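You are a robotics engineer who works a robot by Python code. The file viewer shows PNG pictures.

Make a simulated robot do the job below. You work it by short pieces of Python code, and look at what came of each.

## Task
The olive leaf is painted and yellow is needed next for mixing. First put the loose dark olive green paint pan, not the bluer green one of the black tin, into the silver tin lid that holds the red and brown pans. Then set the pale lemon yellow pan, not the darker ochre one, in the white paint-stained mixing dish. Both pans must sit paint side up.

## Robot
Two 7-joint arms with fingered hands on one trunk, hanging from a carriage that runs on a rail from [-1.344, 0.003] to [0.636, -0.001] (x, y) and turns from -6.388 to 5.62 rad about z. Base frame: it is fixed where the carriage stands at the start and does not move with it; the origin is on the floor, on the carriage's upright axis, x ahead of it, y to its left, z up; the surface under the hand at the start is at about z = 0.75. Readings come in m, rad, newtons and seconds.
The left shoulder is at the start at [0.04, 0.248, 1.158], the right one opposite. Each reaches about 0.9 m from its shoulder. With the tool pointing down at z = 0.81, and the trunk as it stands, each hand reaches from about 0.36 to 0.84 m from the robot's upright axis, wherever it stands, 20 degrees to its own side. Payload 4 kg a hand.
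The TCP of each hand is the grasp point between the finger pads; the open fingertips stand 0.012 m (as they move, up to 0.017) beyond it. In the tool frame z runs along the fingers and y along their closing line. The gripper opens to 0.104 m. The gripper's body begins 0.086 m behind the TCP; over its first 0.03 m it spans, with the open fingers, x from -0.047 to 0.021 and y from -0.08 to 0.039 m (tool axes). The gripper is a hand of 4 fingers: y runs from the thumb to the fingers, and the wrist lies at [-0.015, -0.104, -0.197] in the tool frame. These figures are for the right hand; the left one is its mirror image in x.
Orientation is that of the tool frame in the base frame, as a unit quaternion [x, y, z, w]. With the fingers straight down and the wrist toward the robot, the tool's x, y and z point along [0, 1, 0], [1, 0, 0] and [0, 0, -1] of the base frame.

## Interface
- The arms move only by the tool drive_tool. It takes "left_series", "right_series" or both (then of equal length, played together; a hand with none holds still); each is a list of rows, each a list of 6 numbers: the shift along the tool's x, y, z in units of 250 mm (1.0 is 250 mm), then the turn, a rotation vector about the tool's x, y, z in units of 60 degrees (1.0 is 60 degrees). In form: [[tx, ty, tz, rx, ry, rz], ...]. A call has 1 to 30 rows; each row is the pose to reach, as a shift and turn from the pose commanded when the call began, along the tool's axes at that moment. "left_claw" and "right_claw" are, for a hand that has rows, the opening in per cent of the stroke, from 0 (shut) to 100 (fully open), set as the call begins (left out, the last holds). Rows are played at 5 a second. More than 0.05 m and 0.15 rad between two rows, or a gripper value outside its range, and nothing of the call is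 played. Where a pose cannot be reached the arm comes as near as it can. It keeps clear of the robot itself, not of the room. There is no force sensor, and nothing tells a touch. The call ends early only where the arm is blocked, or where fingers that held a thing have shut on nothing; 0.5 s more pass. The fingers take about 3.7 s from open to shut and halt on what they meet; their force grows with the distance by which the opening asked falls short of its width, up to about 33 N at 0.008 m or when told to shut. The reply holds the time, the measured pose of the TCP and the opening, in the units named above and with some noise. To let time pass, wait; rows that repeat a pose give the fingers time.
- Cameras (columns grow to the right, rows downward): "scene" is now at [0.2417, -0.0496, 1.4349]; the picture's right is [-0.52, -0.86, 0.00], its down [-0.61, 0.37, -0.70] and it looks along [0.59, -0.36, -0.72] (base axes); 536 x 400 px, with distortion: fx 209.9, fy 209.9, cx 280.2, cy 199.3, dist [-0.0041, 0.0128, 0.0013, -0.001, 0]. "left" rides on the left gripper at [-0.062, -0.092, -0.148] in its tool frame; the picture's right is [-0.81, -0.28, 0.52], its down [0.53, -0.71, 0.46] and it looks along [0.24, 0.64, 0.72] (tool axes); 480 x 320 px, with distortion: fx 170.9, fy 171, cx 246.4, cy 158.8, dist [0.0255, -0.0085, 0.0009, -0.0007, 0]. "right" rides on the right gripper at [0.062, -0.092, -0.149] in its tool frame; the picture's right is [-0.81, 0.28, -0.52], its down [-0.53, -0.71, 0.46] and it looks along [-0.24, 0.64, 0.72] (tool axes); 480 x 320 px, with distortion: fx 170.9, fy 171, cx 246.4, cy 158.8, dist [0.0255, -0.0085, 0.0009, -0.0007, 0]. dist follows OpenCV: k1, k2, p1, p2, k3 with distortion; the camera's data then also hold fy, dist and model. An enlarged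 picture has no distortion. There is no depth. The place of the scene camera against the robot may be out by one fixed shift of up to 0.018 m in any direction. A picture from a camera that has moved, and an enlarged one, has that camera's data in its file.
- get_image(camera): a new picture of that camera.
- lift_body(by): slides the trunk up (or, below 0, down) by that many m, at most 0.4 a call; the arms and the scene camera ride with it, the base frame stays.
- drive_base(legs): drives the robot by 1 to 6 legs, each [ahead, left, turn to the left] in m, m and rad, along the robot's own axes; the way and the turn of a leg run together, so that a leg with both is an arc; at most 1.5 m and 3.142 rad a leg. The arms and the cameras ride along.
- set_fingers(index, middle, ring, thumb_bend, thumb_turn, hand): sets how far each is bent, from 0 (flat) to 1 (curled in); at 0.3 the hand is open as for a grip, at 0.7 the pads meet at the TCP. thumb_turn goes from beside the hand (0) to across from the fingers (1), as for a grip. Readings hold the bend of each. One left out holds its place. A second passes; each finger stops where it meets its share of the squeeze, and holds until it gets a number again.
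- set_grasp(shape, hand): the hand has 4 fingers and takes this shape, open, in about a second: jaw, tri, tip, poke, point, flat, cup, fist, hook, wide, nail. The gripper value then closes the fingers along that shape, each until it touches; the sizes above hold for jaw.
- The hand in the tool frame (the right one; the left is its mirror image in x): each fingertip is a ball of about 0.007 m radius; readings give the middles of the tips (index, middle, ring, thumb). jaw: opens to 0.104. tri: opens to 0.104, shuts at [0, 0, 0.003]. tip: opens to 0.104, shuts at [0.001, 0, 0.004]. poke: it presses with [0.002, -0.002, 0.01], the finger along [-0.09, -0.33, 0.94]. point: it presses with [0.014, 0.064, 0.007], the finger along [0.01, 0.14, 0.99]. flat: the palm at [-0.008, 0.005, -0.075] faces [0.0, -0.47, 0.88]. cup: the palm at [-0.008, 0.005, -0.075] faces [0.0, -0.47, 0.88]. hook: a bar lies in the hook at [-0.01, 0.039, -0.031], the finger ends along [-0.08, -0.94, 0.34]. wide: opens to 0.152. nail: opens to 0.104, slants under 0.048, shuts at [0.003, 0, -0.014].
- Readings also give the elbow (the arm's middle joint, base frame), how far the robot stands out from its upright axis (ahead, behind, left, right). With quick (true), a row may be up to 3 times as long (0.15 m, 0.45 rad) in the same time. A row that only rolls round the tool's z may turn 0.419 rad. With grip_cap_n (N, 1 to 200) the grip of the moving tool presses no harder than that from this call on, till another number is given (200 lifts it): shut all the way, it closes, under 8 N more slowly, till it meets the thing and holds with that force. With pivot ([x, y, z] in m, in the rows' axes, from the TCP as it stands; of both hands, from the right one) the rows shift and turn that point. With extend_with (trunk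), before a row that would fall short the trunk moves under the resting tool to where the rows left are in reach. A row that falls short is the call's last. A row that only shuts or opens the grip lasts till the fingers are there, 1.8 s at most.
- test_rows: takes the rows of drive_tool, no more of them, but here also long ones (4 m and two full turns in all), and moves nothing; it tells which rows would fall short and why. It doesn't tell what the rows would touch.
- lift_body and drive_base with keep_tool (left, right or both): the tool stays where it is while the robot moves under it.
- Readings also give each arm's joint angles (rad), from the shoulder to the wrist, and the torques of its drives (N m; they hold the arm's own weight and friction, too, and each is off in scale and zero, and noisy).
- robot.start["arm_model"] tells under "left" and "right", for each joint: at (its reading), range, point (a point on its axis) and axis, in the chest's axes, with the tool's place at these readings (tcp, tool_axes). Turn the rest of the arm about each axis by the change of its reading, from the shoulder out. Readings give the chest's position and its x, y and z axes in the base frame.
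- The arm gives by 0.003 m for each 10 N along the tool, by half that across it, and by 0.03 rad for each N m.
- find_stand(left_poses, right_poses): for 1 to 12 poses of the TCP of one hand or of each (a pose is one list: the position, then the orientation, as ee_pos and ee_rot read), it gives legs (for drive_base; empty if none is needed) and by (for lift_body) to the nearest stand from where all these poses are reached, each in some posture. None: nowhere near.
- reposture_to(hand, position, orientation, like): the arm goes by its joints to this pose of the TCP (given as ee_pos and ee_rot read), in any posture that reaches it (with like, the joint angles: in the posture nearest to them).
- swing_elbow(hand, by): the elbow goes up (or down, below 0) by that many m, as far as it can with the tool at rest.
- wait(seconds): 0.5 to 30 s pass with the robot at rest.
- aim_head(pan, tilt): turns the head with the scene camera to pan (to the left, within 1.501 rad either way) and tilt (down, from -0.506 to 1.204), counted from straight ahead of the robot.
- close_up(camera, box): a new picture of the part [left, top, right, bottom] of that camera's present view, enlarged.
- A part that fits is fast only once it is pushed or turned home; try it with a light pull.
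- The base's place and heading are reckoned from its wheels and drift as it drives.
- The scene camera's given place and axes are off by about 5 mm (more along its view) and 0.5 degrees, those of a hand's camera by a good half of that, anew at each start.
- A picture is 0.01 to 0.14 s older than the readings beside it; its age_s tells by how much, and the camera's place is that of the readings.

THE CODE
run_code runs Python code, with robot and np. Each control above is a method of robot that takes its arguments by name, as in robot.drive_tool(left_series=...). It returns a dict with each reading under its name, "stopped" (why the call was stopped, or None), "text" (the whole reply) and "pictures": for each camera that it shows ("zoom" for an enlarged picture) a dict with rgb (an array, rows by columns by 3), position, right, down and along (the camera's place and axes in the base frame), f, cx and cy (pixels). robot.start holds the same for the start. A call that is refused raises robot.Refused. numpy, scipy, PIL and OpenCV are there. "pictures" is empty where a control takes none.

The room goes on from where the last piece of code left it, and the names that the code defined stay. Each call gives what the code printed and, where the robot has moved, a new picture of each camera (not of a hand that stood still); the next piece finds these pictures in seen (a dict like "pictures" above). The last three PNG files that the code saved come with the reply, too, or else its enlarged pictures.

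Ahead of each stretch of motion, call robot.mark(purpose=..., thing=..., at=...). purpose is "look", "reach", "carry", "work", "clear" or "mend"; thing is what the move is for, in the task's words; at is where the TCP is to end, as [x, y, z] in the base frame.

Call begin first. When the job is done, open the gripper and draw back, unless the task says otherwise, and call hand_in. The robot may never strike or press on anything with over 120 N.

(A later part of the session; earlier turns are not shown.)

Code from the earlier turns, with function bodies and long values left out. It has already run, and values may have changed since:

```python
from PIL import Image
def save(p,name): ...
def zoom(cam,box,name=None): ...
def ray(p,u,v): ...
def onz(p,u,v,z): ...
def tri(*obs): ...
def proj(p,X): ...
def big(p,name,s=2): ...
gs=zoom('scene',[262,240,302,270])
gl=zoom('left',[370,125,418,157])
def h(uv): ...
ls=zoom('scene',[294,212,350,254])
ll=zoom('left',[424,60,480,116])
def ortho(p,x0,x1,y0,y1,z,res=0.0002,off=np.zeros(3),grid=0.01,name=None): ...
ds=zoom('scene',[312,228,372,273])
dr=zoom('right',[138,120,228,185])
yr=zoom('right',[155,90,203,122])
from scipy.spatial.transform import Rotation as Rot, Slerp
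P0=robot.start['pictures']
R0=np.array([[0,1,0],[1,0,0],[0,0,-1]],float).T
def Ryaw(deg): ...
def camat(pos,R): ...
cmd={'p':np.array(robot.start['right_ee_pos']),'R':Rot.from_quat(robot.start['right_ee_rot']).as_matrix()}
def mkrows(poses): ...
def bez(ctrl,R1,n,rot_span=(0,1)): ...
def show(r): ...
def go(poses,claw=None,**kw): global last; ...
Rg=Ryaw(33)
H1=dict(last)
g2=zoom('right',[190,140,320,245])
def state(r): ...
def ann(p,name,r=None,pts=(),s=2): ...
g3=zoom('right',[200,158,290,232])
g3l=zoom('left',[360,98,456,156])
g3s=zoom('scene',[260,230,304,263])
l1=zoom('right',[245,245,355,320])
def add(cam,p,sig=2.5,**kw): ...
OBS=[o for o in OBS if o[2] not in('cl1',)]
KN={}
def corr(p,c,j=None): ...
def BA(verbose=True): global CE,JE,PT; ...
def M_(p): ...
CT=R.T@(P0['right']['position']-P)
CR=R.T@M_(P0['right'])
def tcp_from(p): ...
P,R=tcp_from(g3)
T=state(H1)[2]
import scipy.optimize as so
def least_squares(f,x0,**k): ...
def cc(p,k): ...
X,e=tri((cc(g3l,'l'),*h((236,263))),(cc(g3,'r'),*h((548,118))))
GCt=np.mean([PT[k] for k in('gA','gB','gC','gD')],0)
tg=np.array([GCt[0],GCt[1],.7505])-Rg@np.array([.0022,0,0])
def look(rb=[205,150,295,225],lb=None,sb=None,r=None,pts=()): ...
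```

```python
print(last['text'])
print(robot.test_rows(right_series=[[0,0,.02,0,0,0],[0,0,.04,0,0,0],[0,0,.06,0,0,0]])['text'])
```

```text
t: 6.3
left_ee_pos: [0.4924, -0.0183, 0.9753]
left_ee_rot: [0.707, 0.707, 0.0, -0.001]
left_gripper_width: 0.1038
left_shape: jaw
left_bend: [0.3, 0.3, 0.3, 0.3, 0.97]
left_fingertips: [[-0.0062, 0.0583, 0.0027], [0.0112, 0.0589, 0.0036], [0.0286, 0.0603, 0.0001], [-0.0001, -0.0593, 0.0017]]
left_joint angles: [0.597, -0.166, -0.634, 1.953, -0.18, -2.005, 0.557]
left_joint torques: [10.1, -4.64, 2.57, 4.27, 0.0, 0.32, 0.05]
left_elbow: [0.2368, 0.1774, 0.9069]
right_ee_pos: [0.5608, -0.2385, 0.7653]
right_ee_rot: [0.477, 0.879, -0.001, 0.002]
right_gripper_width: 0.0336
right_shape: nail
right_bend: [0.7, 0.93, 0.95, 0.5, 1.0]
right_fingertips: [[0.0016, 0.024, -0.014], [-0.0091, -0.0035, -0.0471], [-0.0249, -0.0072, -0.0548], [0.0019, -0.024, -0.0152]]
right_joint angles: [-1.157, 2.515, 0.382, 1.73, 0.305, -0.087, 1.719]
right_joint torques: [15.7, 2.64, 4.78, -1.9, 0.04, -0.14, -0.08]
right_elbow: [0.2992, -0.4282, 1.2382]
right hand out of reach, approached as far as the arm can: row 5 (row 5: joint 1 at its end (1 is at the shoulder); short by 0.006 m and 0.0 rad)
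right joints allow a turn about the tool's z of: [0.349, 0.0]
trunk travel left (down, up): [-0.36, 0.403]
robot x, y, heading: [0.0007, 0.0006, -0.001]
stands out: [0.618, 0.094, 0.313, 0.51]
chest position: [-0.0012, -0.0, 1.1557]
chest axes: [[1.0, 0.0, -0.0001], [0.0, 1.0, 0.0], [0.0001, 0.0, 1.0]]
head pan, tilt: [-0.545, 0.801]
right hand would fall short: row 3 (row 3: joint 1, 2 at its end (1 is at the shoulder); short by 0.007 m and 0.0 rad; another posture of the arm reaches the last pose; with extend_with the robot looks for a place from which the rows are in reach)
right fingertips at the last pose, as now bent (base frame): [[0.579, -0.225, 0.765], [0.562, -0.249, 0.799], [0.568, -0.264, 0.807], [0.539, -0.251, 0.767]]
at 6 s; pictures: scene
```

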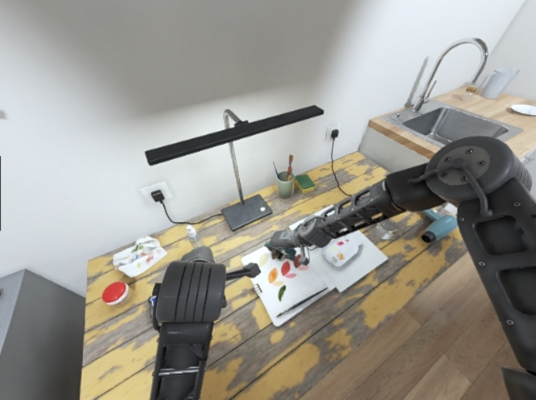

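```python
AM=robot.start['arm_model']['right'];q0=np.array(AM['at']);RG=np.array(AM['range'])
def fk(q):
    R=np.eye(3);t=np.zeros(3);pts=[]
    for i in range(7):
        p=np.array(AM['point'][i]);a=np.array(AM['axis'][i]);a=a/np.linalg.norm(a);pts.append(R@p+t)
        Ri=Rot.from_rotvec(a*(q[i]-q0[i])).as_matrix();t=t+R@(p-Ri@p);R=R@Ri
    return R@AM['tcp']+t,R@np.array(AM['tool_axes']).T,pts
qn=np.array(last['right_joint angles']);print(fk(qn)[0]+last['chest position'])
def ik(p,R,ez,q,chest):
    def f(q):
        a,b,c=fk(q);return np.r_[a+chest-p,.3*Rot.from_matrix(b@R.T).as_rotvec(),c[3][2]-ez]
    s=so.least_squares(f,q,method='lm');return s.x,np.abs(s.fun).max()
for dz in(0,-.06,-.1):
  for nm,p,R in(('now',[.561,-.239,.766],Rg),('green',[.561,-.239,.75],Rg),('lemon',[.585,-.4,.752],Ryaw(0)),('dish',[.46,-.45,.754],Ryaw(0))):
    if dz!=0 and nm=='now':continue
    print(dz,nm);q=np.array([-1.127,2.349,.524,1.78,1.33,-.208,.585])
    for ez in(.1,.05,0,-.05,-.1,-.15,-.2,-.25):
        q,e=ik(np.array(p),R,ez,q if ez<.04 else np.array([-1.127,2.349,.524,1.78,1.33,-.208,.585]),np.array([0,0,1.1557+dz]));print('   ',ez,q.round(2),round(e,4),'margin',np.minimum(q-RG[:,0],RG[:,1]-q).min().round(2))
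```

```text
[ 0.5597 -0.2393  0.7642]
0 now
    0.1 [-1.11  2.62  0.27  1.73  2.45  0.1  -0.32] 0.0 margin -0.05
    0.05 [-1.26  2.36  0.59  1.73  1.08 -0.2   0.79] 0.0 margin -0.11
    0 [-1.48  2.2   0.93  1.73  1.18 -0.38  0.5 ] 0.0 margin -0.33
    -0.05 [-1.79  2.12  1.33  1.73  1.15 -0.54  0.34] 0.0 margin -0.64
    -0.1 [-2.14  2.12  1.77  1.73  1.1  -0.7   0.22] 0.0 margin -0.99
    -0.15 [-2.45  2.19  2.18  1.73  1.03 -0.85  0.1 ] 0.0 margin -1.3
    -0.2 [-2.67  2.33  2.5   1.73  0.93 -1.   -0.03] 0.0 margin -1.52
    -0.25 [-2.82  2.54  2.79  1.73  0.8  -1.17 -0.19] 0.0 margin -1.67
0 green
    0.1 [-1.13  2.73  0.19  1.7   2.13  0.2   0.09] 0.0 margin -0.16
    0.05 [-1.27  2.41  0.53  1.7   0.86 -0.15  1.05] 0.0 margin -0.12
    0 [-1.48  2.24  0.87  1.7   1.13 -0.33  0.56] 0.0 margin -0.33
    -0.05 [-1.78  2.15  1.27  1.7   1.14 -0.5   0.37] 0.0 margin -0.62
    -0.1 [-2.12  2.13  1.71  1.7   1.09 -0.65  0.23] 0.0 margin -0.97
    -0.15 [-2.44  2.19  2.12  1.7   1.02 -0.8   0.1 ] 0.0 margin -1.29
    -0.2 [-2.67  2.33  2.47  1.7   0.93 -0.95 -0.03] 0.0 margin -1.52
    -0.25 [-2.83  2.53  2.76  1.7   0.81 -1.12 -0.2 ] 0.0 margin -1.68
0 lemon
    0.1 [-1.1   2.63  0.01  1.61 -0.4  -0.2   3.02] 0.0 margin -0.06
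    0.05 [-1.21  2.25  0.42  1.61  0.75 -0.29  1.47] 0.0 margin -0.06
    0 [-1.45  2.07  0.84  1.61  0.9  -0.45  1.06] 0.0 margin -0.3
    -0.05 [-1.86  1.98  1.38  1.61  0.91 -0.6   0.84] 0.0 margin -0.71
    -0.1 [-2.32  2.    1.97  1.61  0.87 -0.73  0.66] 0.0 margin -1.17
    -0.15 [-2.65  2.11  2.43  1.61  0.8  -0.86  0.5 ] 0.0 margin -1.49
    -0.2 [-2.83  2.28  2.75  1.61  0.71 -0.99  0.33] 0.0 margin -1.67
    -0.25 [-2.91  2.51  3.03  1.61  0.58 -1.12  0.13] 0.0 margin -1.76
0 dish
    0.1 [-0.8   2.15 -0.13  1.94 -0.09 -0.3   2.24] 0.0 margin 0.35
    0.05 [-0.76  1.88 -0.    1.94  0.48 -0.35  1.43] 0.0 margin 0.4
    0 [-0.91  1.66  0.28  1.94  0.71 -0.47  1.01] 0.0 margin 0.24
    -0.05 [-0.3   1.46 -0.21  1.94  0.8  -0.59  0.75] 0.0 margin 0.58
    -0.1 [-0.39  1.27 -0.    1.94  0.82 -0.72  0.55] 0.0 margin 0.58
    -0.15 [-0.37  1.09  0.09  1.94  0.81 -0.85  0.38] 0.0 margin 0.58
    -0.2 [-0.32  0.89  0.18  1.94  0.77 -0.98  0.21] 0.0 margin 0.58
    -0.25 [-0.25  0.66  0.27  1.94  0.69 -1.12  0.03] 0.0 margin 0.58
-0.06 green
    0.1 [-1.06  2.43  0.43  1.8   1.25 -0.15  0.74] 0.0 margin 0.09
    0.05 [-1.23  2.24  0.72  1.8   1.31 -0.35  0.5 ] 0.0 margin -0.08
    0 [-1.49  2.12  1.07  1.8   1.26 -0.52  0.38] 0.0 margin -0.34
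    -0.05 [-1.84  2.07  1.5   1.8   1.2  -0.67  0.28] 0.0 margin -0.68
    -0.1 [-2.19  2.1   1.93  1.8   1.13 -0.82  0.19] 0.0 margin -1.04
    -0.15 [-2.47  2.19  2.31  1.8   1.04 -0.97  0.09] 0.0 margin -1.32
    -0.2 [-2.67  2.34  2.6   1.8   0.94 -1.12 -0.03] 0.0 margin -1.52
    -0.25 [-2.79  2.56  2.85  1.8   0.8  -1.3  -0.18] 0.0 margin -1.64
-0.06 lemon
    0.1 [-0.97  2.29  0.27  1.7   0.99 -0.28  1.32] 0.0 margin 0.18
    0.05 [-1.14  2.08  0.59  1.7   1.07 -0.46  1.01] 0.0 margin 0.02
    0 [-1.46  1.95  1.04  1.7   1.04 -0.62  0.84] 0.0 margin -0.31
    -0.05 [-1.97  1.91  1.66  1.7   0.99 -0.76  0.7 ] 0.0 margin -0.82
    -0.1 [-2.42  1.97  2.23  1.7   0.92 -0.9   0.57] 0.0 margin -1.27
    -0.15 [-2.69  2.11  2.61  1.7   0.83 -1.02  0.44] 0.0 margin -1.53
    -0.2 [-2.82  2.3   2.88  1.7   0.72 -1.16  0.29] 0.0 margin -1.66
    -0.25 [-2.86  2.55  3.12  1.7   0.56 -1.3   0.09] 0.0 margin -1.71
-0.06 dish
    0.1 [-0.41  1.98 -0.26  2.03  0.71 -0.33  1.29] 0.0 margin 0.48
    0.05 [-0.2   1.78 -0.35  2.03  0.89 -0.48  0.95] 0.0 margin 0.48
    0 [ 0.86  1.63 -1.3   2.03  0.94 -0.61  0.74] 0.0 margin 0.48
    -0.05 [ 2.39  1.74 -2.73  2.03  0.95 -0.75  0.59] 0.0 margin -0.17
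    -0.1 [ 2.63  1.9  -2.87  2.03  0.92 -0.88  0.46] 0.0 margin -0.3
    -0.15 [ 2.75  2.08 -2.88  2.03  0.88 -1.01  0.33] 0.0 margin -0.31
    -0.2 [ 2.84  2.26 -2.85  2.03  0.82 -1.15  0.2 ] 0.0 margin -0.28
    -0.25 [ 2.94  2.48 -2.8   2.03  0.73 -1.29  0.04] 0.0 margin -0.23
-0.1 green
    0.1 [-1.01  2.32  0.53  1.84  1.5  -0.29  0.45] 0.0 margin 0.14
    0.05 [-1.22  2.16  0.83  1.84  1.4  -0.47  0.39] 0.0 margin -0.06
    0 [-1.51  2.07  1.2   1.84  1.32 -0.63  0.32] 0.0 margin -0.36
    -0.05 [-1.87  2.04  1.65  1.84  1.24 -0.79  0.25] 0.0 margin -0.72
    -0.1 [-2.22  2.09  2.07  1.84  1.15 -0.94  0.17] 0.0 margin -1.07
    -0.15 [-2.48  2.2   2.41  1.84  1.06 -1.08  0.08] 0.0 margin -1.32
    -0.2 [-2.65  2.37  2.68  1.84  0.95 -1.24 -0.03] 0.0 margin -1.5
    -0.25 [-2.75  2.6   2.91  1.84  0.79 -1.42 -0.18] 0.0 margin -1.6
-0.1 lemon
    0.1 [-0.89  2.18  0.35  1.74  1.21 -0.4   1.01] 0.0 margin 0.26
    0.05 [-1.09  2.01  0.68  1.74  1.17 -0.58  0.86] 0.0 margin 0.06
    0 [-1.48  1.9   1.18  1.74  1.1  -0.73  0.75] 0.0 margin -0.33
    -0.05 [-2.03  1.88  1.84  1.74  1.03 -0.87  0.64] 0.0 margin -0.88
    -0.1 [-2.46  1.97  2.37  1.74  0.95 -1.    0.53] 0.0 margin -1.31
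    -0.15 [-2.68  2.12  2.71  1.74  0.85 -1.13  0.41] 0.0 margin -1.53
    -0.2 [-2.78  2.32  2.95  1.74  0.73 -1.27  0.27] 0.0 margin -1.63
    -0.25 [-2.81  2.58  3.17  1.74  0.55 -1.42  0.06] 0.0 margin -1.66
-0.1 dish
    0.1 [-0.14  1.94 -0.39  2.08  1.01 -0.42  0.96] 0.0 margin 0.44
    0.05 [ 0.19  1.77 -0.61  2.08  1.06 -0.57  0.77] 0.0 margin 0.44
    0 [ 1.28  1.68 -1.6   2.08  1.06 -0.72  0.64] 0.0 margin 0.44
    -0.05 [ 2.31  1.77 -2.54  2.08  1.03 -0.85  0.53] 0.0 margin 0.03
    -0.1 [ 2.62  1.92 -2.74  2.08  0.99 -0.98  0.42] 0.0 margin -0.18
    -0.15 [ 2.77  2.08 -2.79  2.08  0.93 -1.12  0.31] 0.0 margin -0.23
    -0.2 [ 2.89  2.26 -2.79  2.08  0.86 -1.26  0.19] 0.0 margin -0.23
    -0.25 [ 3.    2.48 -2.75  2.08  0.75 -1.41  0.04] 0.0 margin -0.19
at 6 s; pictures: none, as the robot has not moved
```

```python
robot.mark(purpose='reach',thing='loose dark olive green paint pan',at=[float(v) for v in tg])
last=robot.lift_body(by=-0.1,keep_tool='both');print(last['text'])
V=look(lb=[360,112,440,166],pts=[PT[k] for k in('gA','gB','gC','gD')])
print(robot.test_rows(right_series=[[0,0,.02,0,0,0],[0,0,.04,0,0,0],[0,0,.06,0,0,0]])['text'])
```

```text
t: 7.3
left_ee_pos: [0.4924, -0.0183, 0.9753]
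left_ee_rot: [0.707, 0.707, 0.0, -0.001]
left_gripper_width: 0.1038
left_shape: jaw
left_bend: [0.3, 0.3, 0.3, 0.3, 0.97]
left_fingertips: [[-0.0062, 0.0583, 0.0027], [0.0112, 0.0589, 0.0036], [0.0286, 0.0603, 0.0001], [-0.0001, -0.0593, 0.0017]]
left_joint angles: [0.567, -0.251, -0.581, 1.951, -0.281, -2.009, 0.459]
left_joint torques: [9.82, -4.76, 0.78, 4.1, 0.02, 0.41, 0.13]
left_elbow: [0.227, 0.151, 0.8986]
left hand out of reach, approached as far as the arm can: row 1
right_ee_pos: [0.5607, -0.2387, 0.7654]
right_ee_rot: [0.477, 0.879, -0.001, 0.001]
right_gripper_width: 0.0336
right_shape: nail
right_bend: [0.7, 0.93, 0.95, 0.5, 1.0]
right_fingertips: [[0.0016, 0.024, -0.014], [-0.0091, -0.0035, -0.0471], [-0.0249, -0.0072, -0.0548], [0.0019, -0.024, -0.0152]]
right_joint angles: [-1.117, 2.525, 0.356, 1.749, 0.297, -0.079, 1.751]
right_joint torques: [14.96, 3.45, 5.09, -2.44, -0.05, -0.04, -0.03]
right_elbow: [0.2962, -0.4281, 1.2381]
trunk travel left (down, up): [-0.348, 0.415]
robot x, y, heading: [0.0007, 0.0006, -0.001]
stands out: [0.618, 0.094, 0.317, 0.507]
chest position: [-0.0001, 0.0004, 1.1461]
chest axes: [[1.0, 0.0, -0.0001], [0.0, 1.0, -0.0001], [0.0001, 0.0001, 1.0]]
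head pan, tilt: [-0.545, 0.801]
settled tcp [ 0.5613 -0.24    0.7658] tilt/yaw [-0.1381 -0.1041 33.0045]
every row is in reach
right fingertips at the last pose, as now bent (base frame): [[0.58, -0.225, 0.764], [0.563, -0.249, 0.797], [0.569, -0.264, 0.805], [0.54, -0.251, 0.765]]
at 7 s; pictures: scene, z1.png, z2.png
```

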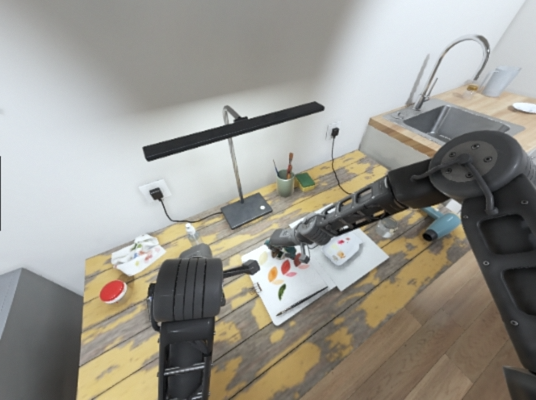

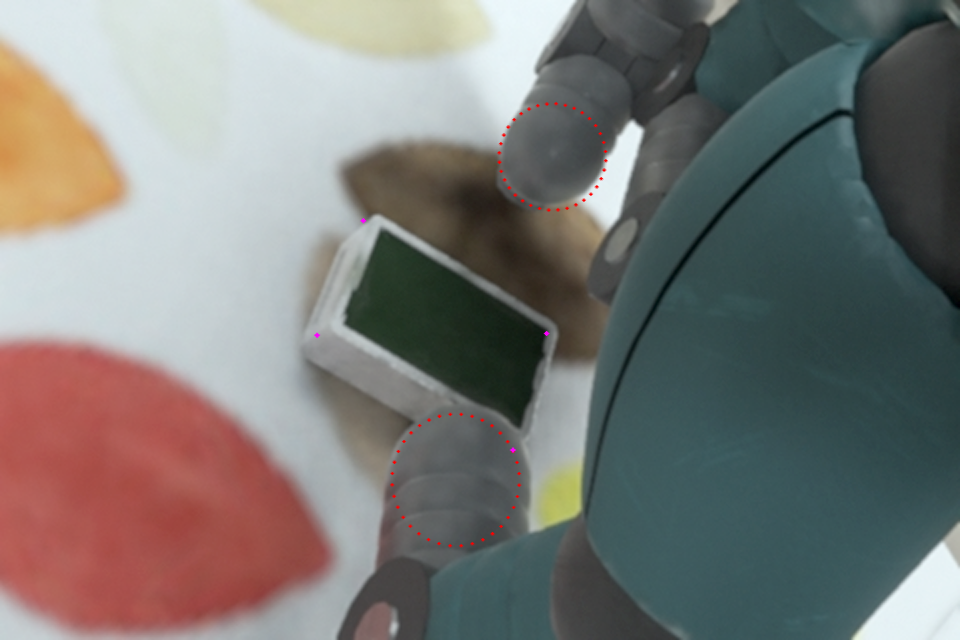

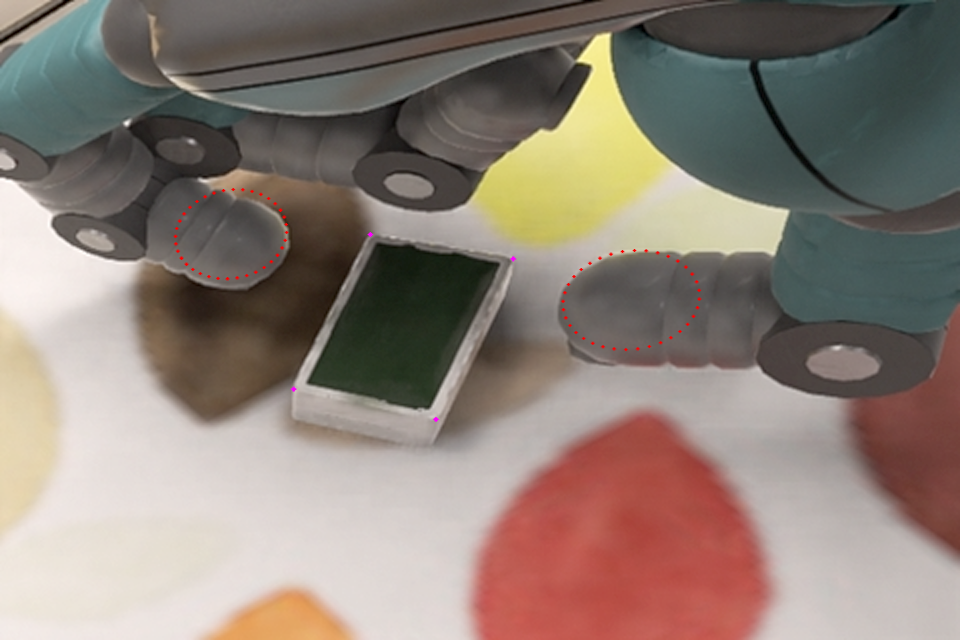

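```python
ps=cc(P0['scene'],'s');pr=cc(P0['right'],'r')
print('edge',[onz(ps,u,v,.75) for u,v in((300,400),(400,310),(440,275))],[onz(pr,u,v,.75) for u,v in((0,260),(100,293),(175,318))])
def repose(p,r):
    P,R,T=state(r);q=dict(p);q['position']=P+R@CT;q['right'],q['down'],q['along']=(R@CR).T;return q
H2=dict(last);V2=V
base=list(OBS)
for mode in('cam','read'):
    OBS=[(o[0],repose(o[1],H1),*o[2:]) if (o[0]=='r1' and mode=='read') else o for o in base]
    add('r2',repose(V['r'],H2) if mode=='read' else V['r'],3,gA=(376,212),gB=(330,327),gD=(560,324),i2=(554,152),t2=(458,477))
    add('l',V['l'],4,i2=(231,242),t2=(629,311))
    for n,Hh,pp in(('1',H1,g3),('2',H2,V['r'])):
        P,R,T=state(Hh)
        if mode=='cam':P,R=tcp_from(pp)
        KN['i'+n]=P+R@T[0];KN['t'+n]=P+R@T[3]
    BA(False);print(mode,np.mean([PT[k] for k in('gA','gB','gC','gD')],0),PT['gBb'],np.mean([PT[k] for k in('yFL','yFR','yNL','yNR')],0),[PT[k]-KN[k] for k in('i1','t1','i2','t2')])
    print('tips rel pan',(PT['i2']+PT['t2'])/2-np.mean([PT[k] for k in('gA','gB','gC','gD')],0))
```

```text
edge [array([ 0.22  , -0.0848,  0.75  ]), array([ 0.221 , -0.4596,  0.75  ]), array([ 0.221 , -0.6701,  0.75  ])] [array([ 0.2204, -0.3445,  0.75  ]), array([ 0.2215, -0.4599,  0.75  ]), array([ 0.2213, -0.5696,  0.75  ])]
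cost 36.81561135652196 327
{'s': array([-0.0035, -0.0093, -0.0132, -0.0068,  0.0005,  0.0079]), 'l': array([-0.0006,  0.0019,  0.0063, -0.0038, -0.0012,  0.0012]), 'r': array([-0.0028, -0.0005, -0.0058, -0.0042, -0.0002,  0.0027])} {'r0': array([-0.    , -0.0003,  0.0001,  0.0003, -0.0001,  0.0005]), 'r1': array([ 0.0006, -0.0001, -0.0002,  0.    ,  0.0008, -0.0006]), 'r2': array([-0.0006,  0.0004, -0.    , -0.0005, -0.0007,  0.0001])}
cam [ 0.5601 -0.2371  0.7666] [ 0.5446 -0.2295  0.7576] [ 0.5855 -0.3994  0.7684] [array([ 0.0005, -0.0002,  0.0005]), array([ 0.001 , -0.0001,  0.0003]), array([-0.0004,  0.0003, -0.0002]), array([-0.0004,  0.0001, -0.0005])]
tips rel pan [-0.0002 -0.0012  0.0134]
cost 34.72562350459488 327
{'s': array([-0.003 , -0.0098, -0.0152, -0.0069, -0.0019,  0.0081]), 'l': array([-0.0013,  0.0023,  0.0065, -0.0046, -0.0022, -0.0003]), 'r': array([-0.0025, -0.0002, -0.0062, -0.0029, -0.0015,  0.0044])} {'r0': array([-0.    , -0.0003,  0.0001,  0.0006, -0.0002, -0.0002]), 'r1': array([-0.    ,  0.0004, -0.0003, -0.0008,  0.0001,  0.0004]), 'r2': array([ 0.    , -0.0001,  0.0001,  0.0001,  0.    ,  0.    ])}
read [ 0.5606 -0.2358  0.7668] [ 0.545  -0.2282  0.7578] [ 0.5865 -0.3985  0.7681] [array([-0.0002, -0.0005,  0.0001]), array([ 0.0002, -0.0003, -0.0001]), array([0.0003, 0.0003, 0.0003]), array([ 0.0003,  0.0001, -0.0002])]
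tips rel pan [-0.0005 -0.0012  0.0132]
at 7 s; pictures: none, as the robot has not moved
```

```python
ims=[]
for p in(cc(ls,'s'),cc(ll,'l'),cc(yr,'r'),cc(repose(l1,H1),'r')):
    ims.append(ortho(p,.555,.625,-.42,-.335,.765,res=.00014,grid=.01))
Image.fromarray(np.vstack([np.hstack(ims[:2]),np.hstack(ims[2:])])).save('z1.png')
for k in('yFL','yFR','yNL','yNR','bNL','bNLb','kNL','kNR','d1','d4','rFL','rNL','so','sp'):print(k,PT[k])
```

```text
yFL [ 0.6011 -0.3891  0.7681]
yFR [ 0.6017 -0.4073  0.7681]
yNL [ 0.5715 -0.3897  0.7682]
yNR [ 0.5716 -0.4078  0.7681]
bNL [ 0.5759 -0.3487  0.7681]
bNLb [ 0.5753 -0.3483  0.7608]
kNL [ 0.5701 -0.3692  0.7681]
kNR [ 0.5697 -0.3872  0.7681]
d1 [ 0.5498 -0.4088  0.7681]
d4 [ 0.532  -0.4081  0.768 ]
rFL [ 0.6007 -0.4171  0.7681]
rNL [ 0.5709 -0.4121  0.7681]
so [ 0.4381 -0.4323  0.7615]
sp [ 0.4731 -0.4777  0.7623]
at 7 s; pictures: z1.png
```

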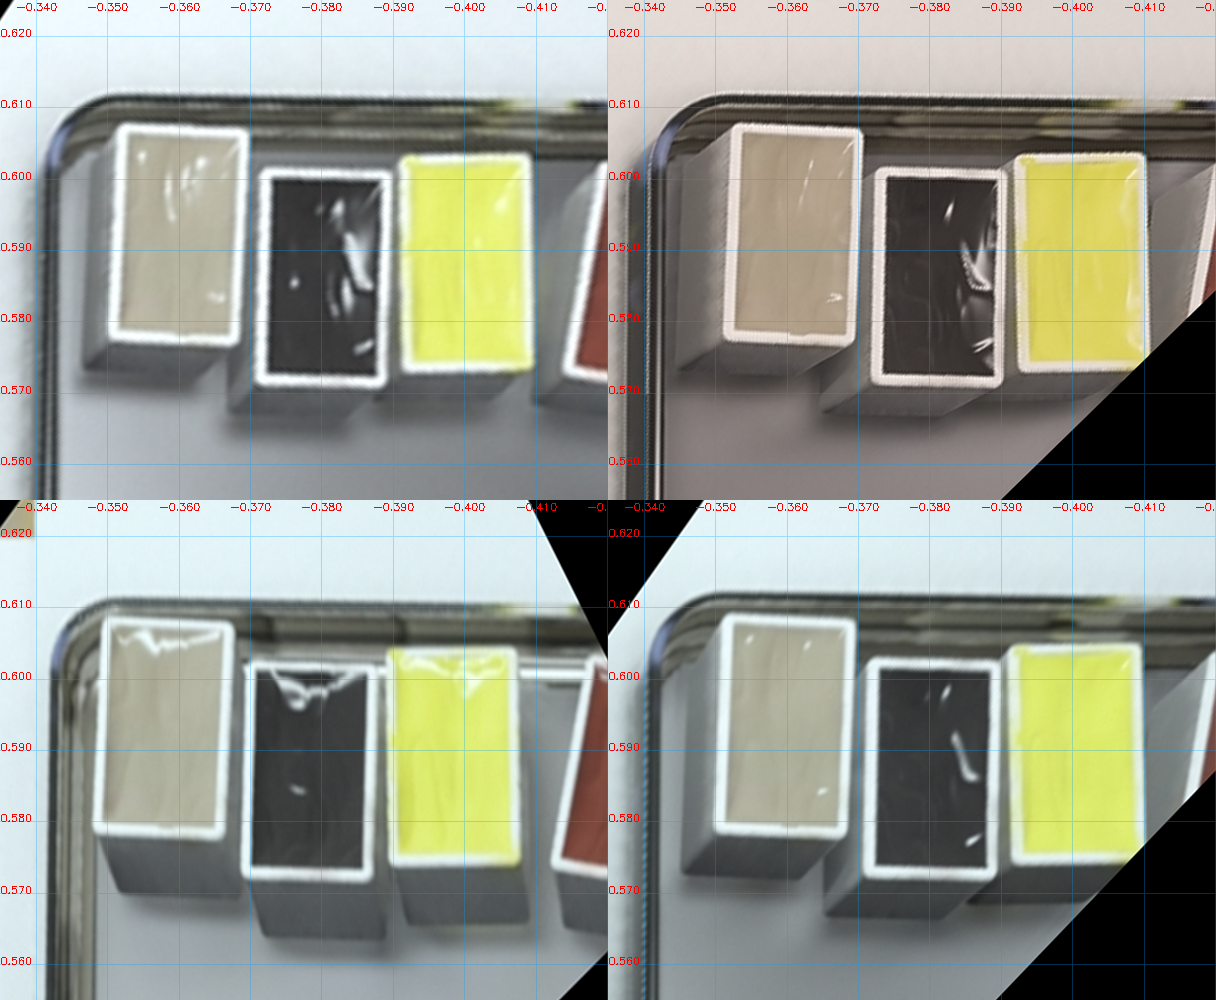

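```python
cmd['p']=np.array(H2['right_ee_pos']);cmd['R']=Rg
path=[([.562,-.2376,.751],Rg),([.562,-.2376,.79],Rg),([.555,-.3,.80],Ryaw(42)),([.55,-.371,.79],Ryaw(52)),([.55,-.371,.752],Ryaw(52)),([.55,-.371,.8],Ryaw(52)),([.586,-.4,.8],Ryaw(0)),([.58,-.4,.765],Ryaw(0))]
print(robot.test_rows(right_series=mkrows(path))['text'])
for cz in(1.146,1.126,1.106,1.09):
  for nm,p,R in(('green',[.561,-.239,.75],Rg),('lid',[.55,-.371,.752],Ryaw(52)),('lemon',[.585,-.4,.768],Ryaw(0))):
    best=[]
    for ez in np.arange(.03,.15,.01):
        q,e=ik(np.array(p),R,ez,np.array([-1.127,2.349,.524,1.78,1.33,-.208,.585]),np.array([0,0,cz]))
        if e<1e-4:best.append((np.minimum(q-RG[:,0],RG[:,1]-q)[:4].min().round(2),round(ez,2),list(q.round(2))))
    b=max(best);print(cz,nm,b[0],b[1],np.array(b[2]))
```

```text
every row is in reach
right fingertips at the last pose, as now bent (base frame): [[0.605, -0.399, 0.779], [0.577, -0.41, 0.812], [0.574, -0.426, 0.82], [0.557, -0.399, 0.78]]
1.146 green -0.02 0.09 [-1.14  2.58  0.31  1.72 -0.45 -0.09  2.54]
1.146 lid 0.03 0.08 [-1.13  2.44  0.13  1.47  0.53  0.49  1.14]
1.146 lemon 0.11 0.1 [-1.04  2.43  0.16  1.65  0.47 -0.19  1.96]
1.126 green 0.03 0.09 [-1.12  2.49  0.39  1.75  0.69 -0.09  1.33]
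1.126 lid 0.08 0.1 [-1.06  2.48  0.06  1.51  0.61  0.51  1.12]
1.126 lemon 0.16 0.11 [-0.98  2.4   0.17  1.68  0.7  -0.2   1.7 ]
1.106 green 0.08 0.1 [-1.07  2.47  0.4   1.78  1.07 -0.11  0.94]
1.106 lid 0.14 0.1 [-1.01  2.37  0.15  1.54  3.42 -0.48 -1.78]
1.106 lemon 0.21 0.11 [-0.94  2.33  0.22  1.7   0.98 -0.26  1.36]
1.09 green 0.11 0.11 [-1.03  2.46  0.39  1.8   1.27 -0.12  0.76]
1.09 lid 0.19 0.11 [-0.96  2.37  0.14  1.56  3.37 -0.49 -1.73]
1.09 lemon 0.25 0.11 [-0.9   2.27  0.26  1.72  1.11 -0.31  1.19]
at 7 s; pictures: scene
```

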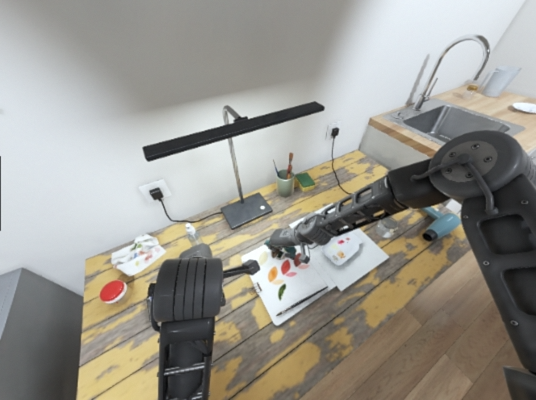

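```python
GCt=np.mean([PT[k] for k in('gA','gB','gC','gD')],0)
tg=np.array([GCt[0],GCt[1],.7513])-Rg@np.array([.002,0,0])
robot.mark(purpose='reach',thing='loose dark olive green paint pan',at=[float(v) for v in tg])
last=robot.lift_body(by=-0.04,keep_tool='right');print(last['text'])
def show(r):
    print('stopped',r['stopped'])
    print('\n'.join(l for l in r['text'].split('\n') if not l.startswith(('left_','chest axes','head','stands','trunk','robot x'))))
if not last['stopped'] and np.linalg.norm(np.array(last['right_ee_pos'])-cmd['p'])<.004:
    cmd['p']=np.array(last['right_ee_pos'])
    r=go(bez([tg+[0,0,.007],tg],Rg,4))
V=look(lb=[360,112,440,166],sb=[262,232,306,265],pts=[PT[k] for k in('gA','gB','gC','gD')])
```

```text
t: 8.9
left_ee_pos: [0.4928, -0.0193, 0.9365]
left_ee_rot: [0.707, 0.707, 0.0, -0.001]
left_gripper_width: 0.1038
left_shape: jaw
left_bend: [0.3, 0.3, 0.3, 0.3, 0.97]
left_fingertips: [[-0.0062, 0.0583, 0.0027], [0.0112, 0.0589, 0.0036], [0.0286, 0.0603, 0.0001], [-0.0001, -0.0593, 0.0017]]
left_joint angles: [0.567, -0.251, -0.581, 1.951, -0.279, -2.009, 0.459]
left_joint torques: [9.28, -4.58, 1.02, 4.26, 0.01, 0.39, 0.1]
left_elbow: [0.2255, 0.1483, 0.8562]
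right_ee_pos: [0.5611, -0.2385, 0.7655]
right_ee_rot: [0.477, 0.879, -0.001, 0.001]
right_gripper_width: 0.0336
right_shape: nail
right_bend: [0.7, 0.93, 0.95, 0.5, 1.0]
right_fingertips: [[0.0016, 0.024, -0.014], [-0.0091, -0.0035, -0.0471], [-0.0249, -0.0072, -0.0548], [0.0019, -0.024, -0.0152]]
right_joint angles: [-0.981, 2.564, 0.283, 1.805, 0.41, -0.038, 1.707]
right_joint torques: [14.97, 2.91, 4.64, -3.35, -0.1, -0.12, -0.11]
right_elbow: [0.2874, -0.4165, 1.2384]
trunk travel left (down, up): [-0.308, 0.455]
robot x, y, heading: [0.0007, 0.0006, -0.001]
stands out: [0.618, 0.094, 0.317, 0.496]
chest position: [0.0, -0.0, 1.1071]
chest axes: [[1.0, 0.0, 0.0], [0.0, 1.0, 0.0], [0.0, 0.0, 1.0]]
head pan, tilt: [-0.545, 0.801]
stopped None
t: 10.1
right_ee_pos: [0.5619, -0.2379, 0.7531]
right_ee_rot: [0.476, 0.879, -0.001, 0.002]
right_gripper_width: 0.0336
right_shape: nail
right_bend: [0.7, 0.93, 0.95, 0.5, 1.0]
right_fingertips: [[0.0016, 0.024, -0.014], [-0.0091, -0.0035, -0.0471], [-0.0249, -0.0072, -0.0548], [0.0019, -0.024, -0.0152]]
right_joint angles: [-1.028, 2.552, 0.311, 1.785, 0.4, -0.054, 1.695]
right_joint torques: [14.89, 2.49, 5.13, -2.98, -0.12, -0.11, -0.12]
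right_elbow: [0.289, -0.4237, 1.2244]
right joints allow a turn about the tool's z of: [0.873, -0.698]
chest position: [0.0, -0.0, 1.1071]
  cmd [ 0.5616 -0.2375  0.7513]
settled tcp [ 0.5612 -0.2387  0.7514] tilt/yaw [-0.1077 -0.0443 33.0346]
at 10 s; pictures: scene, right, left, z1.png, z2.png, z3.png
```

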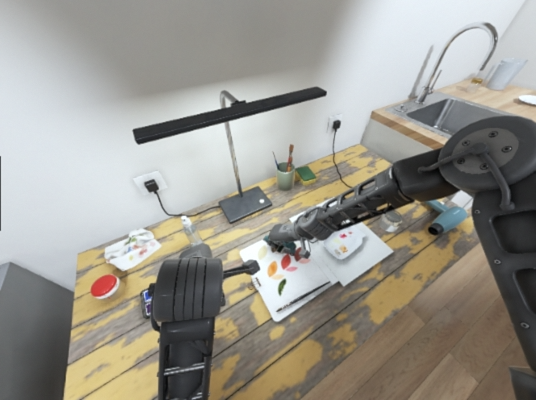

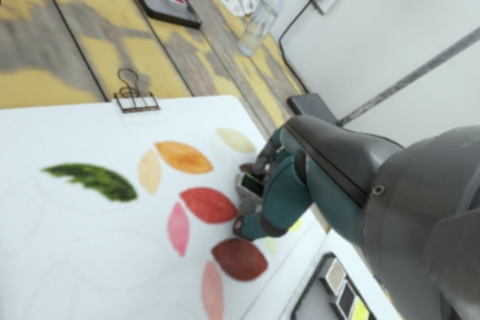

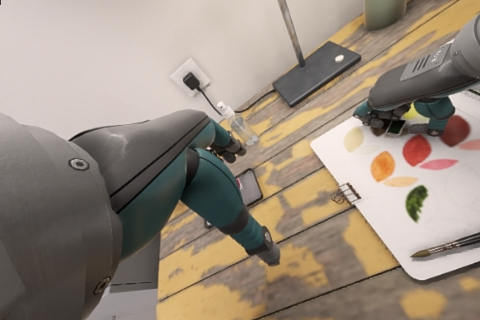

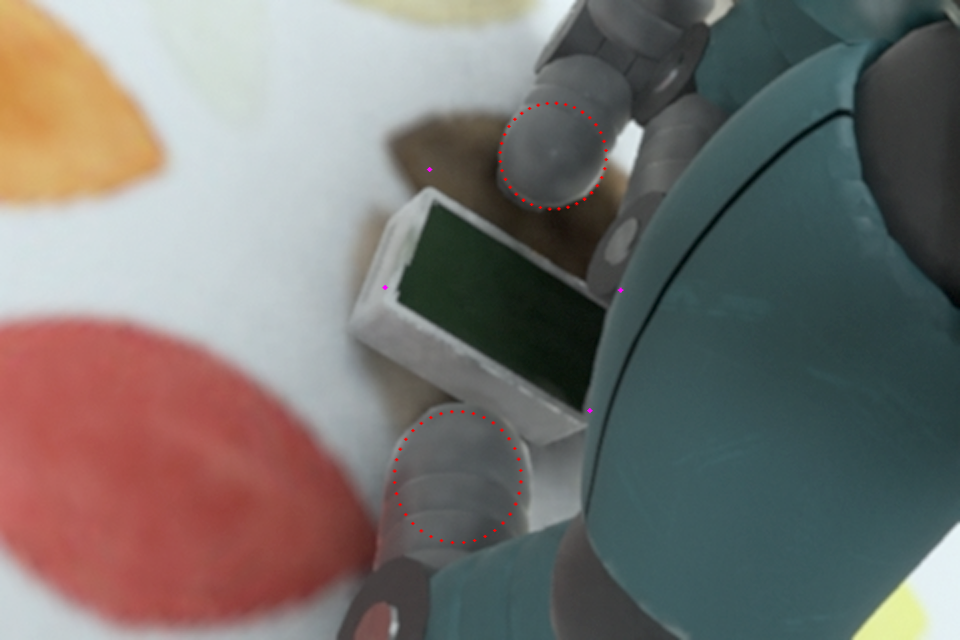

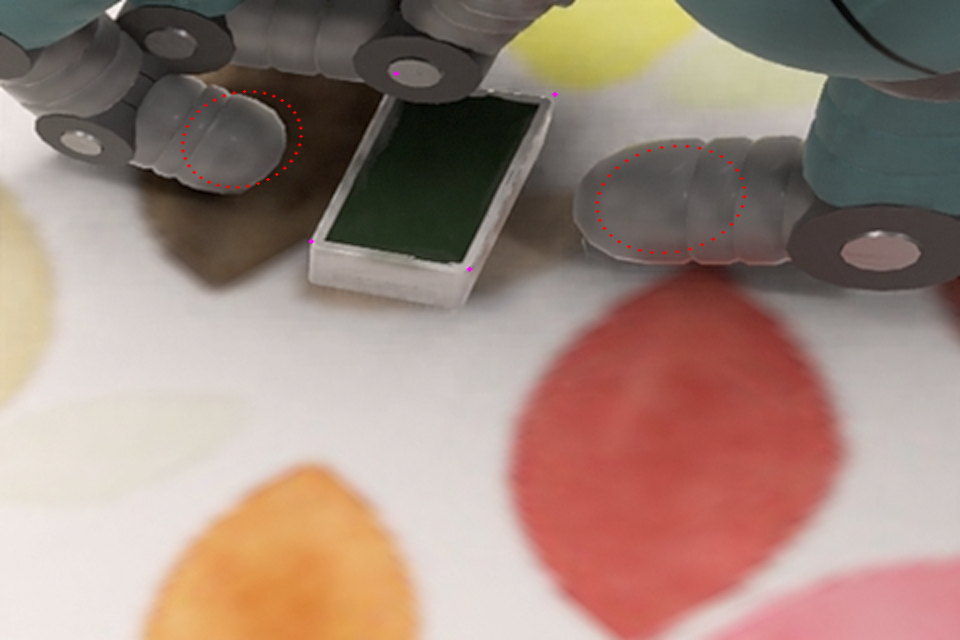

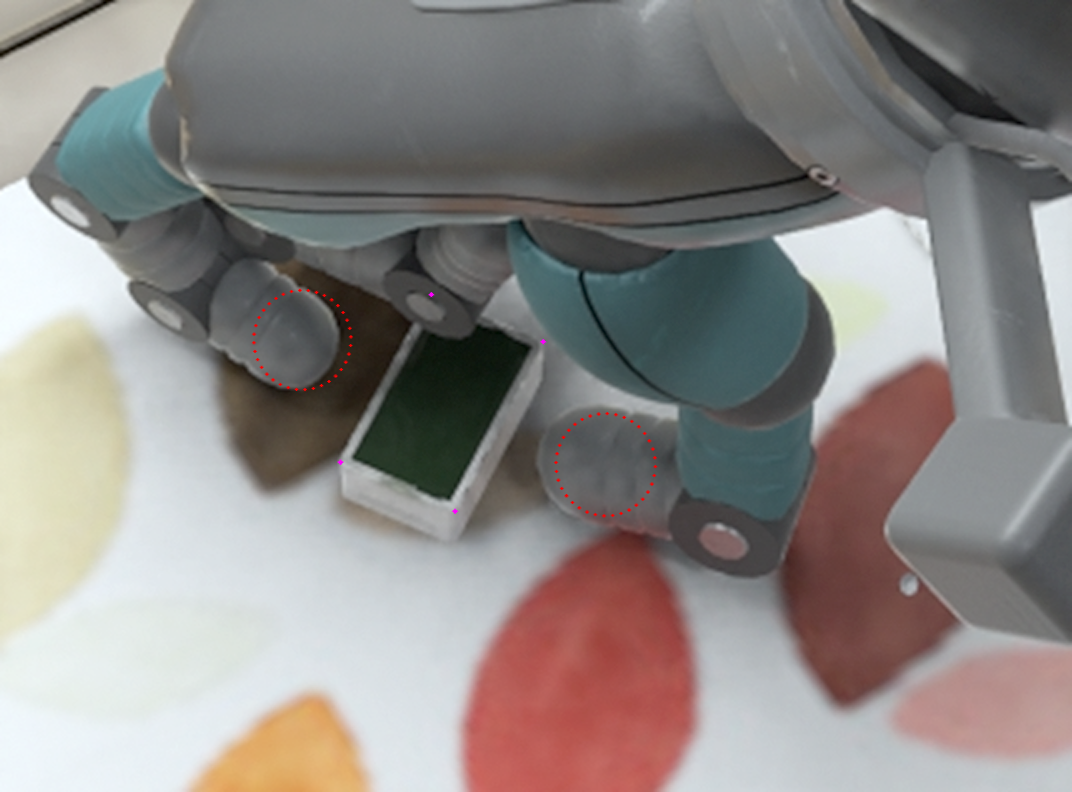

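```python
def look(rb=[205,150,295,225],lb=None,sb=None,pts=()):
    out={};P,R,T=state(last)
    out['r']=repose(zoom('right',rb),last);ann(cc(out['r'],'r'),'z1.png',last,pts)
    if lb:out['l']=zoom('left',lb);ann(cc(out['l'],'l'),'z2.png',last,pts)
    if sb:out['s']=zoom('scene',sb);ann(cc(out['s'],'s'),'z3.png',last,pts)
    out['P'],out['R'],out['T']=P,R,T
    return out
p1=cmd['p']+[0,0,-.0028]
r=go([(p1,Rg)])
if r['right_ee_pos'][2]<.7516:
    r=go([(p1,Rg)],claw=0,grip_cap_n=5)
V=look(lb=[360,102,440,156],sb=[262,232,306,265],pts=[PT[k] for k in('gA','gB','gC','gD')])
```

```text
stopped None
t: 10.7
right_ee_pos: [0.5621, -0.2395, 0.7493]
right_ee_rot: [0.476, 0.879, 0.0, 0.003]
right_gripper_width: 0.0337
right_shape: nail
right_bend: [0.7, 0.93, 0.95, 0.5, 1.0]
right_fingertips: [[0.0017, 0.023, -0.0155], [-0.0091, -0.0035, -0.0471], [-0.0249, -0.0072, -0.0548], [0.0019, -0.024, -0.0152]]
right_joint angles: [-1.038, 2.545, 0.318, 1.778, 0.396, -0.056, 1.689]
right_joint torques: [14.22, 2.7, 3.34, -2.13, -0.09, -0.2, -0.12]
right_elbow: [0.2897, -0.4219, 1.2217]
right joints allow a turn about the tool's z of: [0.873, -0.698]
chest position: [0.0002, 0.0001, 1.1071]
  cmd [ 0.5616 -0.2375  0.7485]
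stopped None
t: 12.4
right_ee_pos: [0.5617, -0.2394, 0.7496]
right_ee_rot: [0.477, 0.879, 0.001, 0.002]
right_gripper_width: 0.0144
right_shape: nail
right_bend: [0.73, 0.96, 0.98, 0.5, 1.0]
right_fingertips: [[0.003, 0.0138, -0.0142], [-0.0089, -0.0041, -0.0516], [-0.0243, -0.0071, -0.0602], [0.0033, -0.0167, -0.0153]]
right_joint angles: [-1.038, 2.545, 0.318, 1.78, 0.396, -0.056, 1.689]
right_joint torques: [13.7, 2.91, 3.53, -2.09, -0.03, -0.05, -0.11]
right_elbow: [0.2901, -0.4234, 1.2206]
right joints allow a turn about the tool's z of: [0.873, -0.698]
chest position: [0.0002, -0.0001, 1.1071]
  cmd [ 0.5616 -0.2375  0.7485]
at 12 s; pictures: scene, right, z1.png, z2.png, z3.png
```

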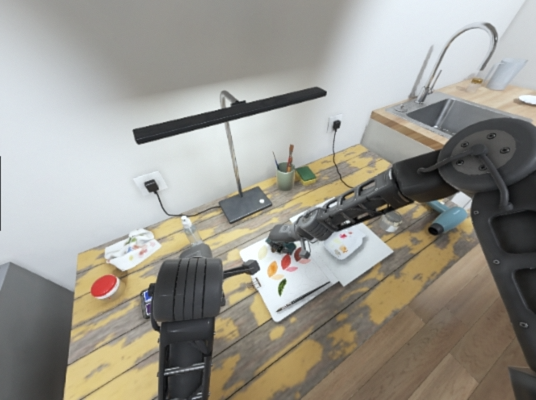

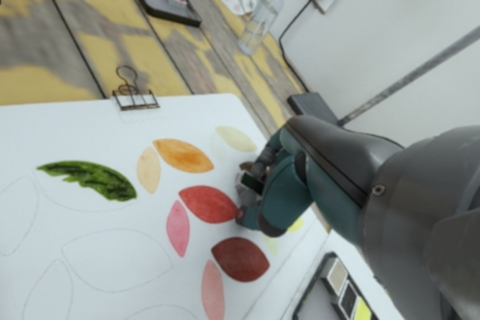

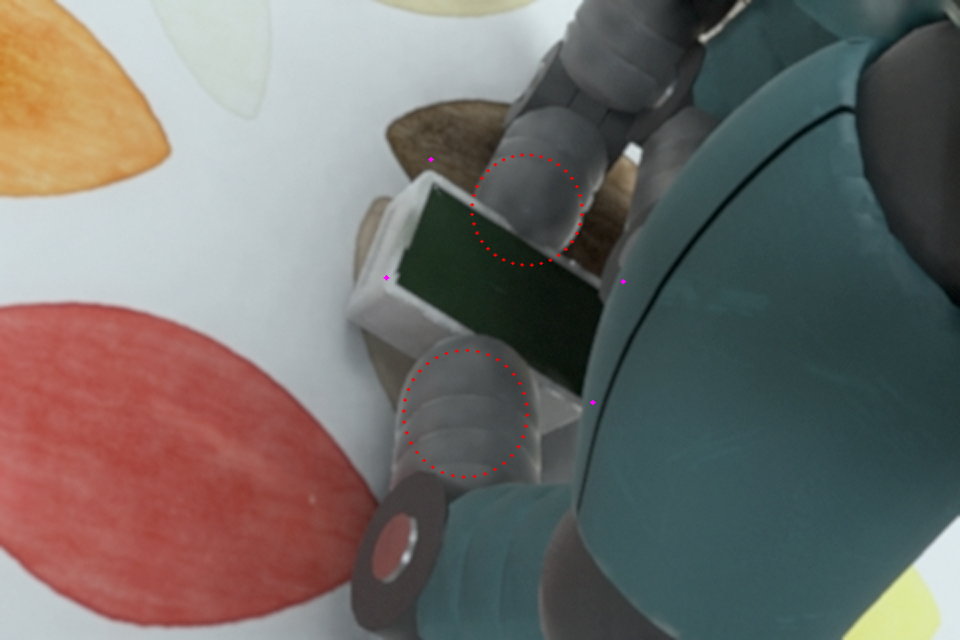

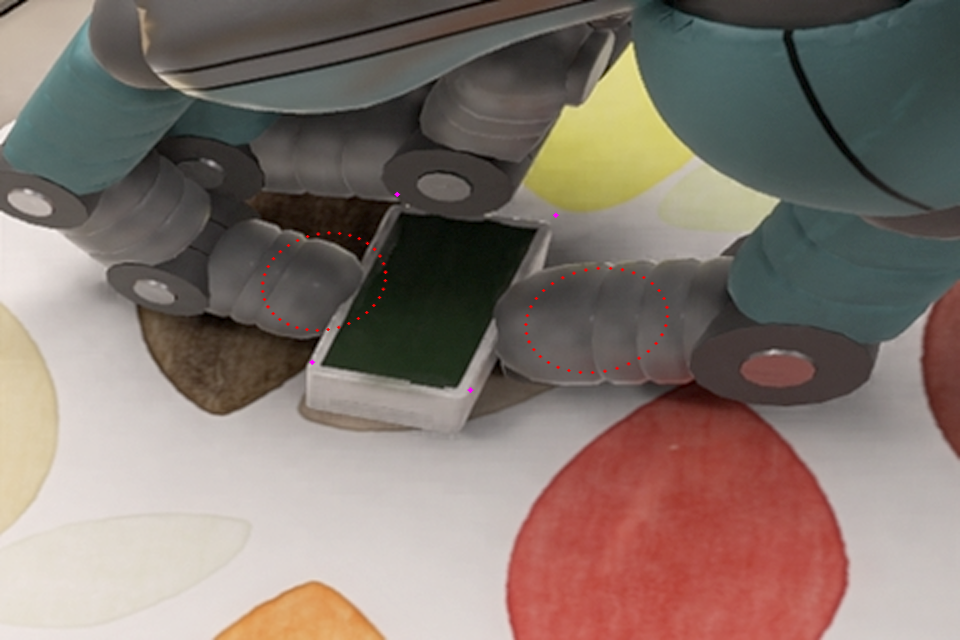

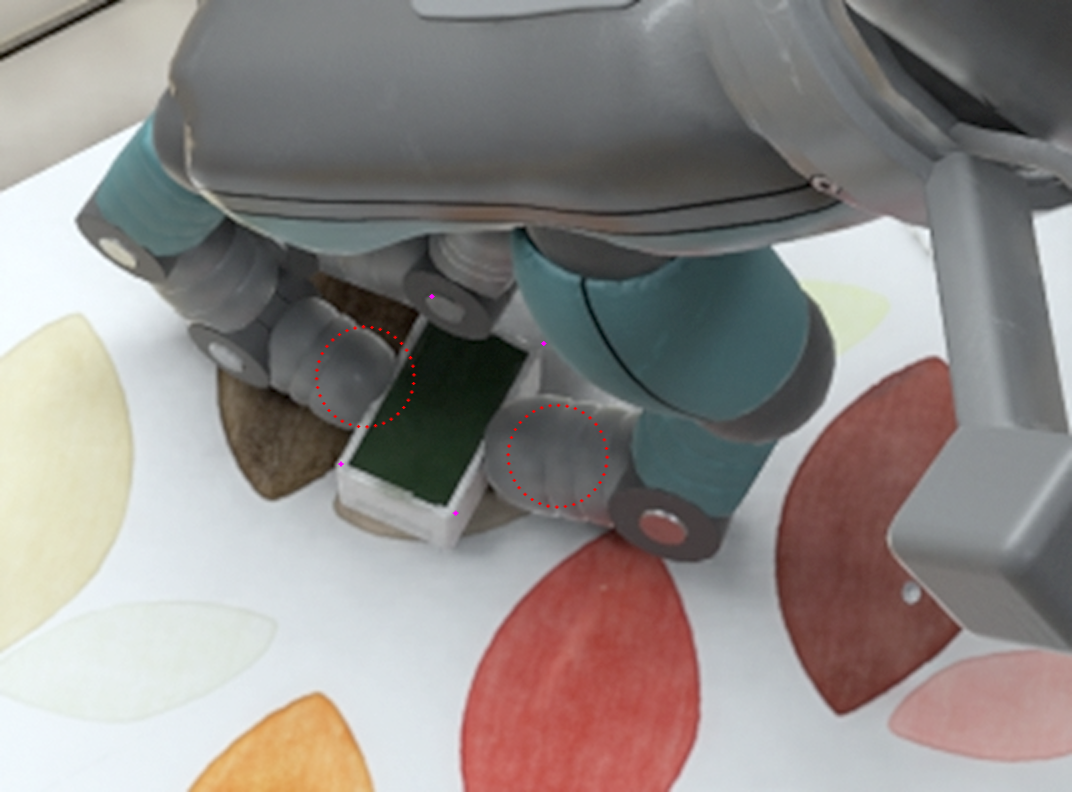

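```python
P,R=cmd['p']+[0,0,.0008],Rg
for nm,a,b in(('index DIP',(154,291),(226,355)),('index PIP',(30,202),(118,253)),('thumb IP',(777,368),(662,525)),('iball',(305,286),(347,378)),('tball',(580,323),(545,457)),('A',(306,367),(337,469)),('B',(466,397),(451,518))):
    X,e=tri((cc(V['l'],'l'),*h(a)),(cc(V['s'],'s'),*h(b)));print(nm,R.T@(X-P),e)
print('A',R.T@(tri((cc(V['l'],'l'),*h((306,367))),(cc(V['s'],'s'),*h((337,469))),(cc(V['r'],'r'),*h((430,168))))[0]-P))
print('dish corners',tri((cc(ds,'s'),*h((645,68))),(cc(dr,'r'),*h((850,352)))),tri((cc(ds,'s'),*h((886,268))),(cc(dr,'r'),*h((780,578)))))
ortho(cc(ls,'s'),.49,.62,-.47,-.325,.7645,res=.00016,name='z1.png')
a=ortho(cc(ds,'s'),.40,.54,-.53,-.36,.772,res=.0003);b=ortho(cc(dr,'r'),.40,.54,-.53,-.36,.772,res=.0003)
c=ortho(cc(ds,'s'),.40,.54,-.53,-.36,.7615,res=.0003);d=ortho(cc(dr,'r'),.40,.54,-.53,-.36,.7615,res=.0003)
Image.fromarray(np.vstack([np.hstack([a,b]),np.hstack([c,d])])).save('z2.png')
```

```text
index DIP [ 0.0062  0.0325 -0.0129] [0.0003865431444963007, 0.00038654314449642767]
index PIP [ 0.009   0.0476 -0.0343] [0.00010603765277425406, 0.00010603765277447831]
thumb IP [ 0.0083 -0.0368 -0.021 ] [0.0001555681124582708, 0.00015556811245814642]
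iball [ 0.0039  0.0142 -0.0166] [0.00016232169782526344, 0.00016232169782530236]
tball [ 0.0031 -0.0165 -0.0164] [5.317675653504073e-06, 5.317675653621569e-06]
A [ 0.0173  0.0093 -0.0165] [9.177716887790032e-05, 9.177716887806614e-05]
B [ 0.018  -0.0089 -0.0173] [0.00012378865028062882, 0.00012378865028063148]
A [ 0.016   0.0098 -0.0145]
dish corners (array([ 0.5072, -0.5132,  0.773 ]), [3.7090274271984895e-06, 3.709027427265582e-06]) (array([ 0.4445, -0.5231,  0.7696]), [0.0006052972112517507, 0.0006052972112514792])
at 12 s; pictures: z1.png, z2.png
```

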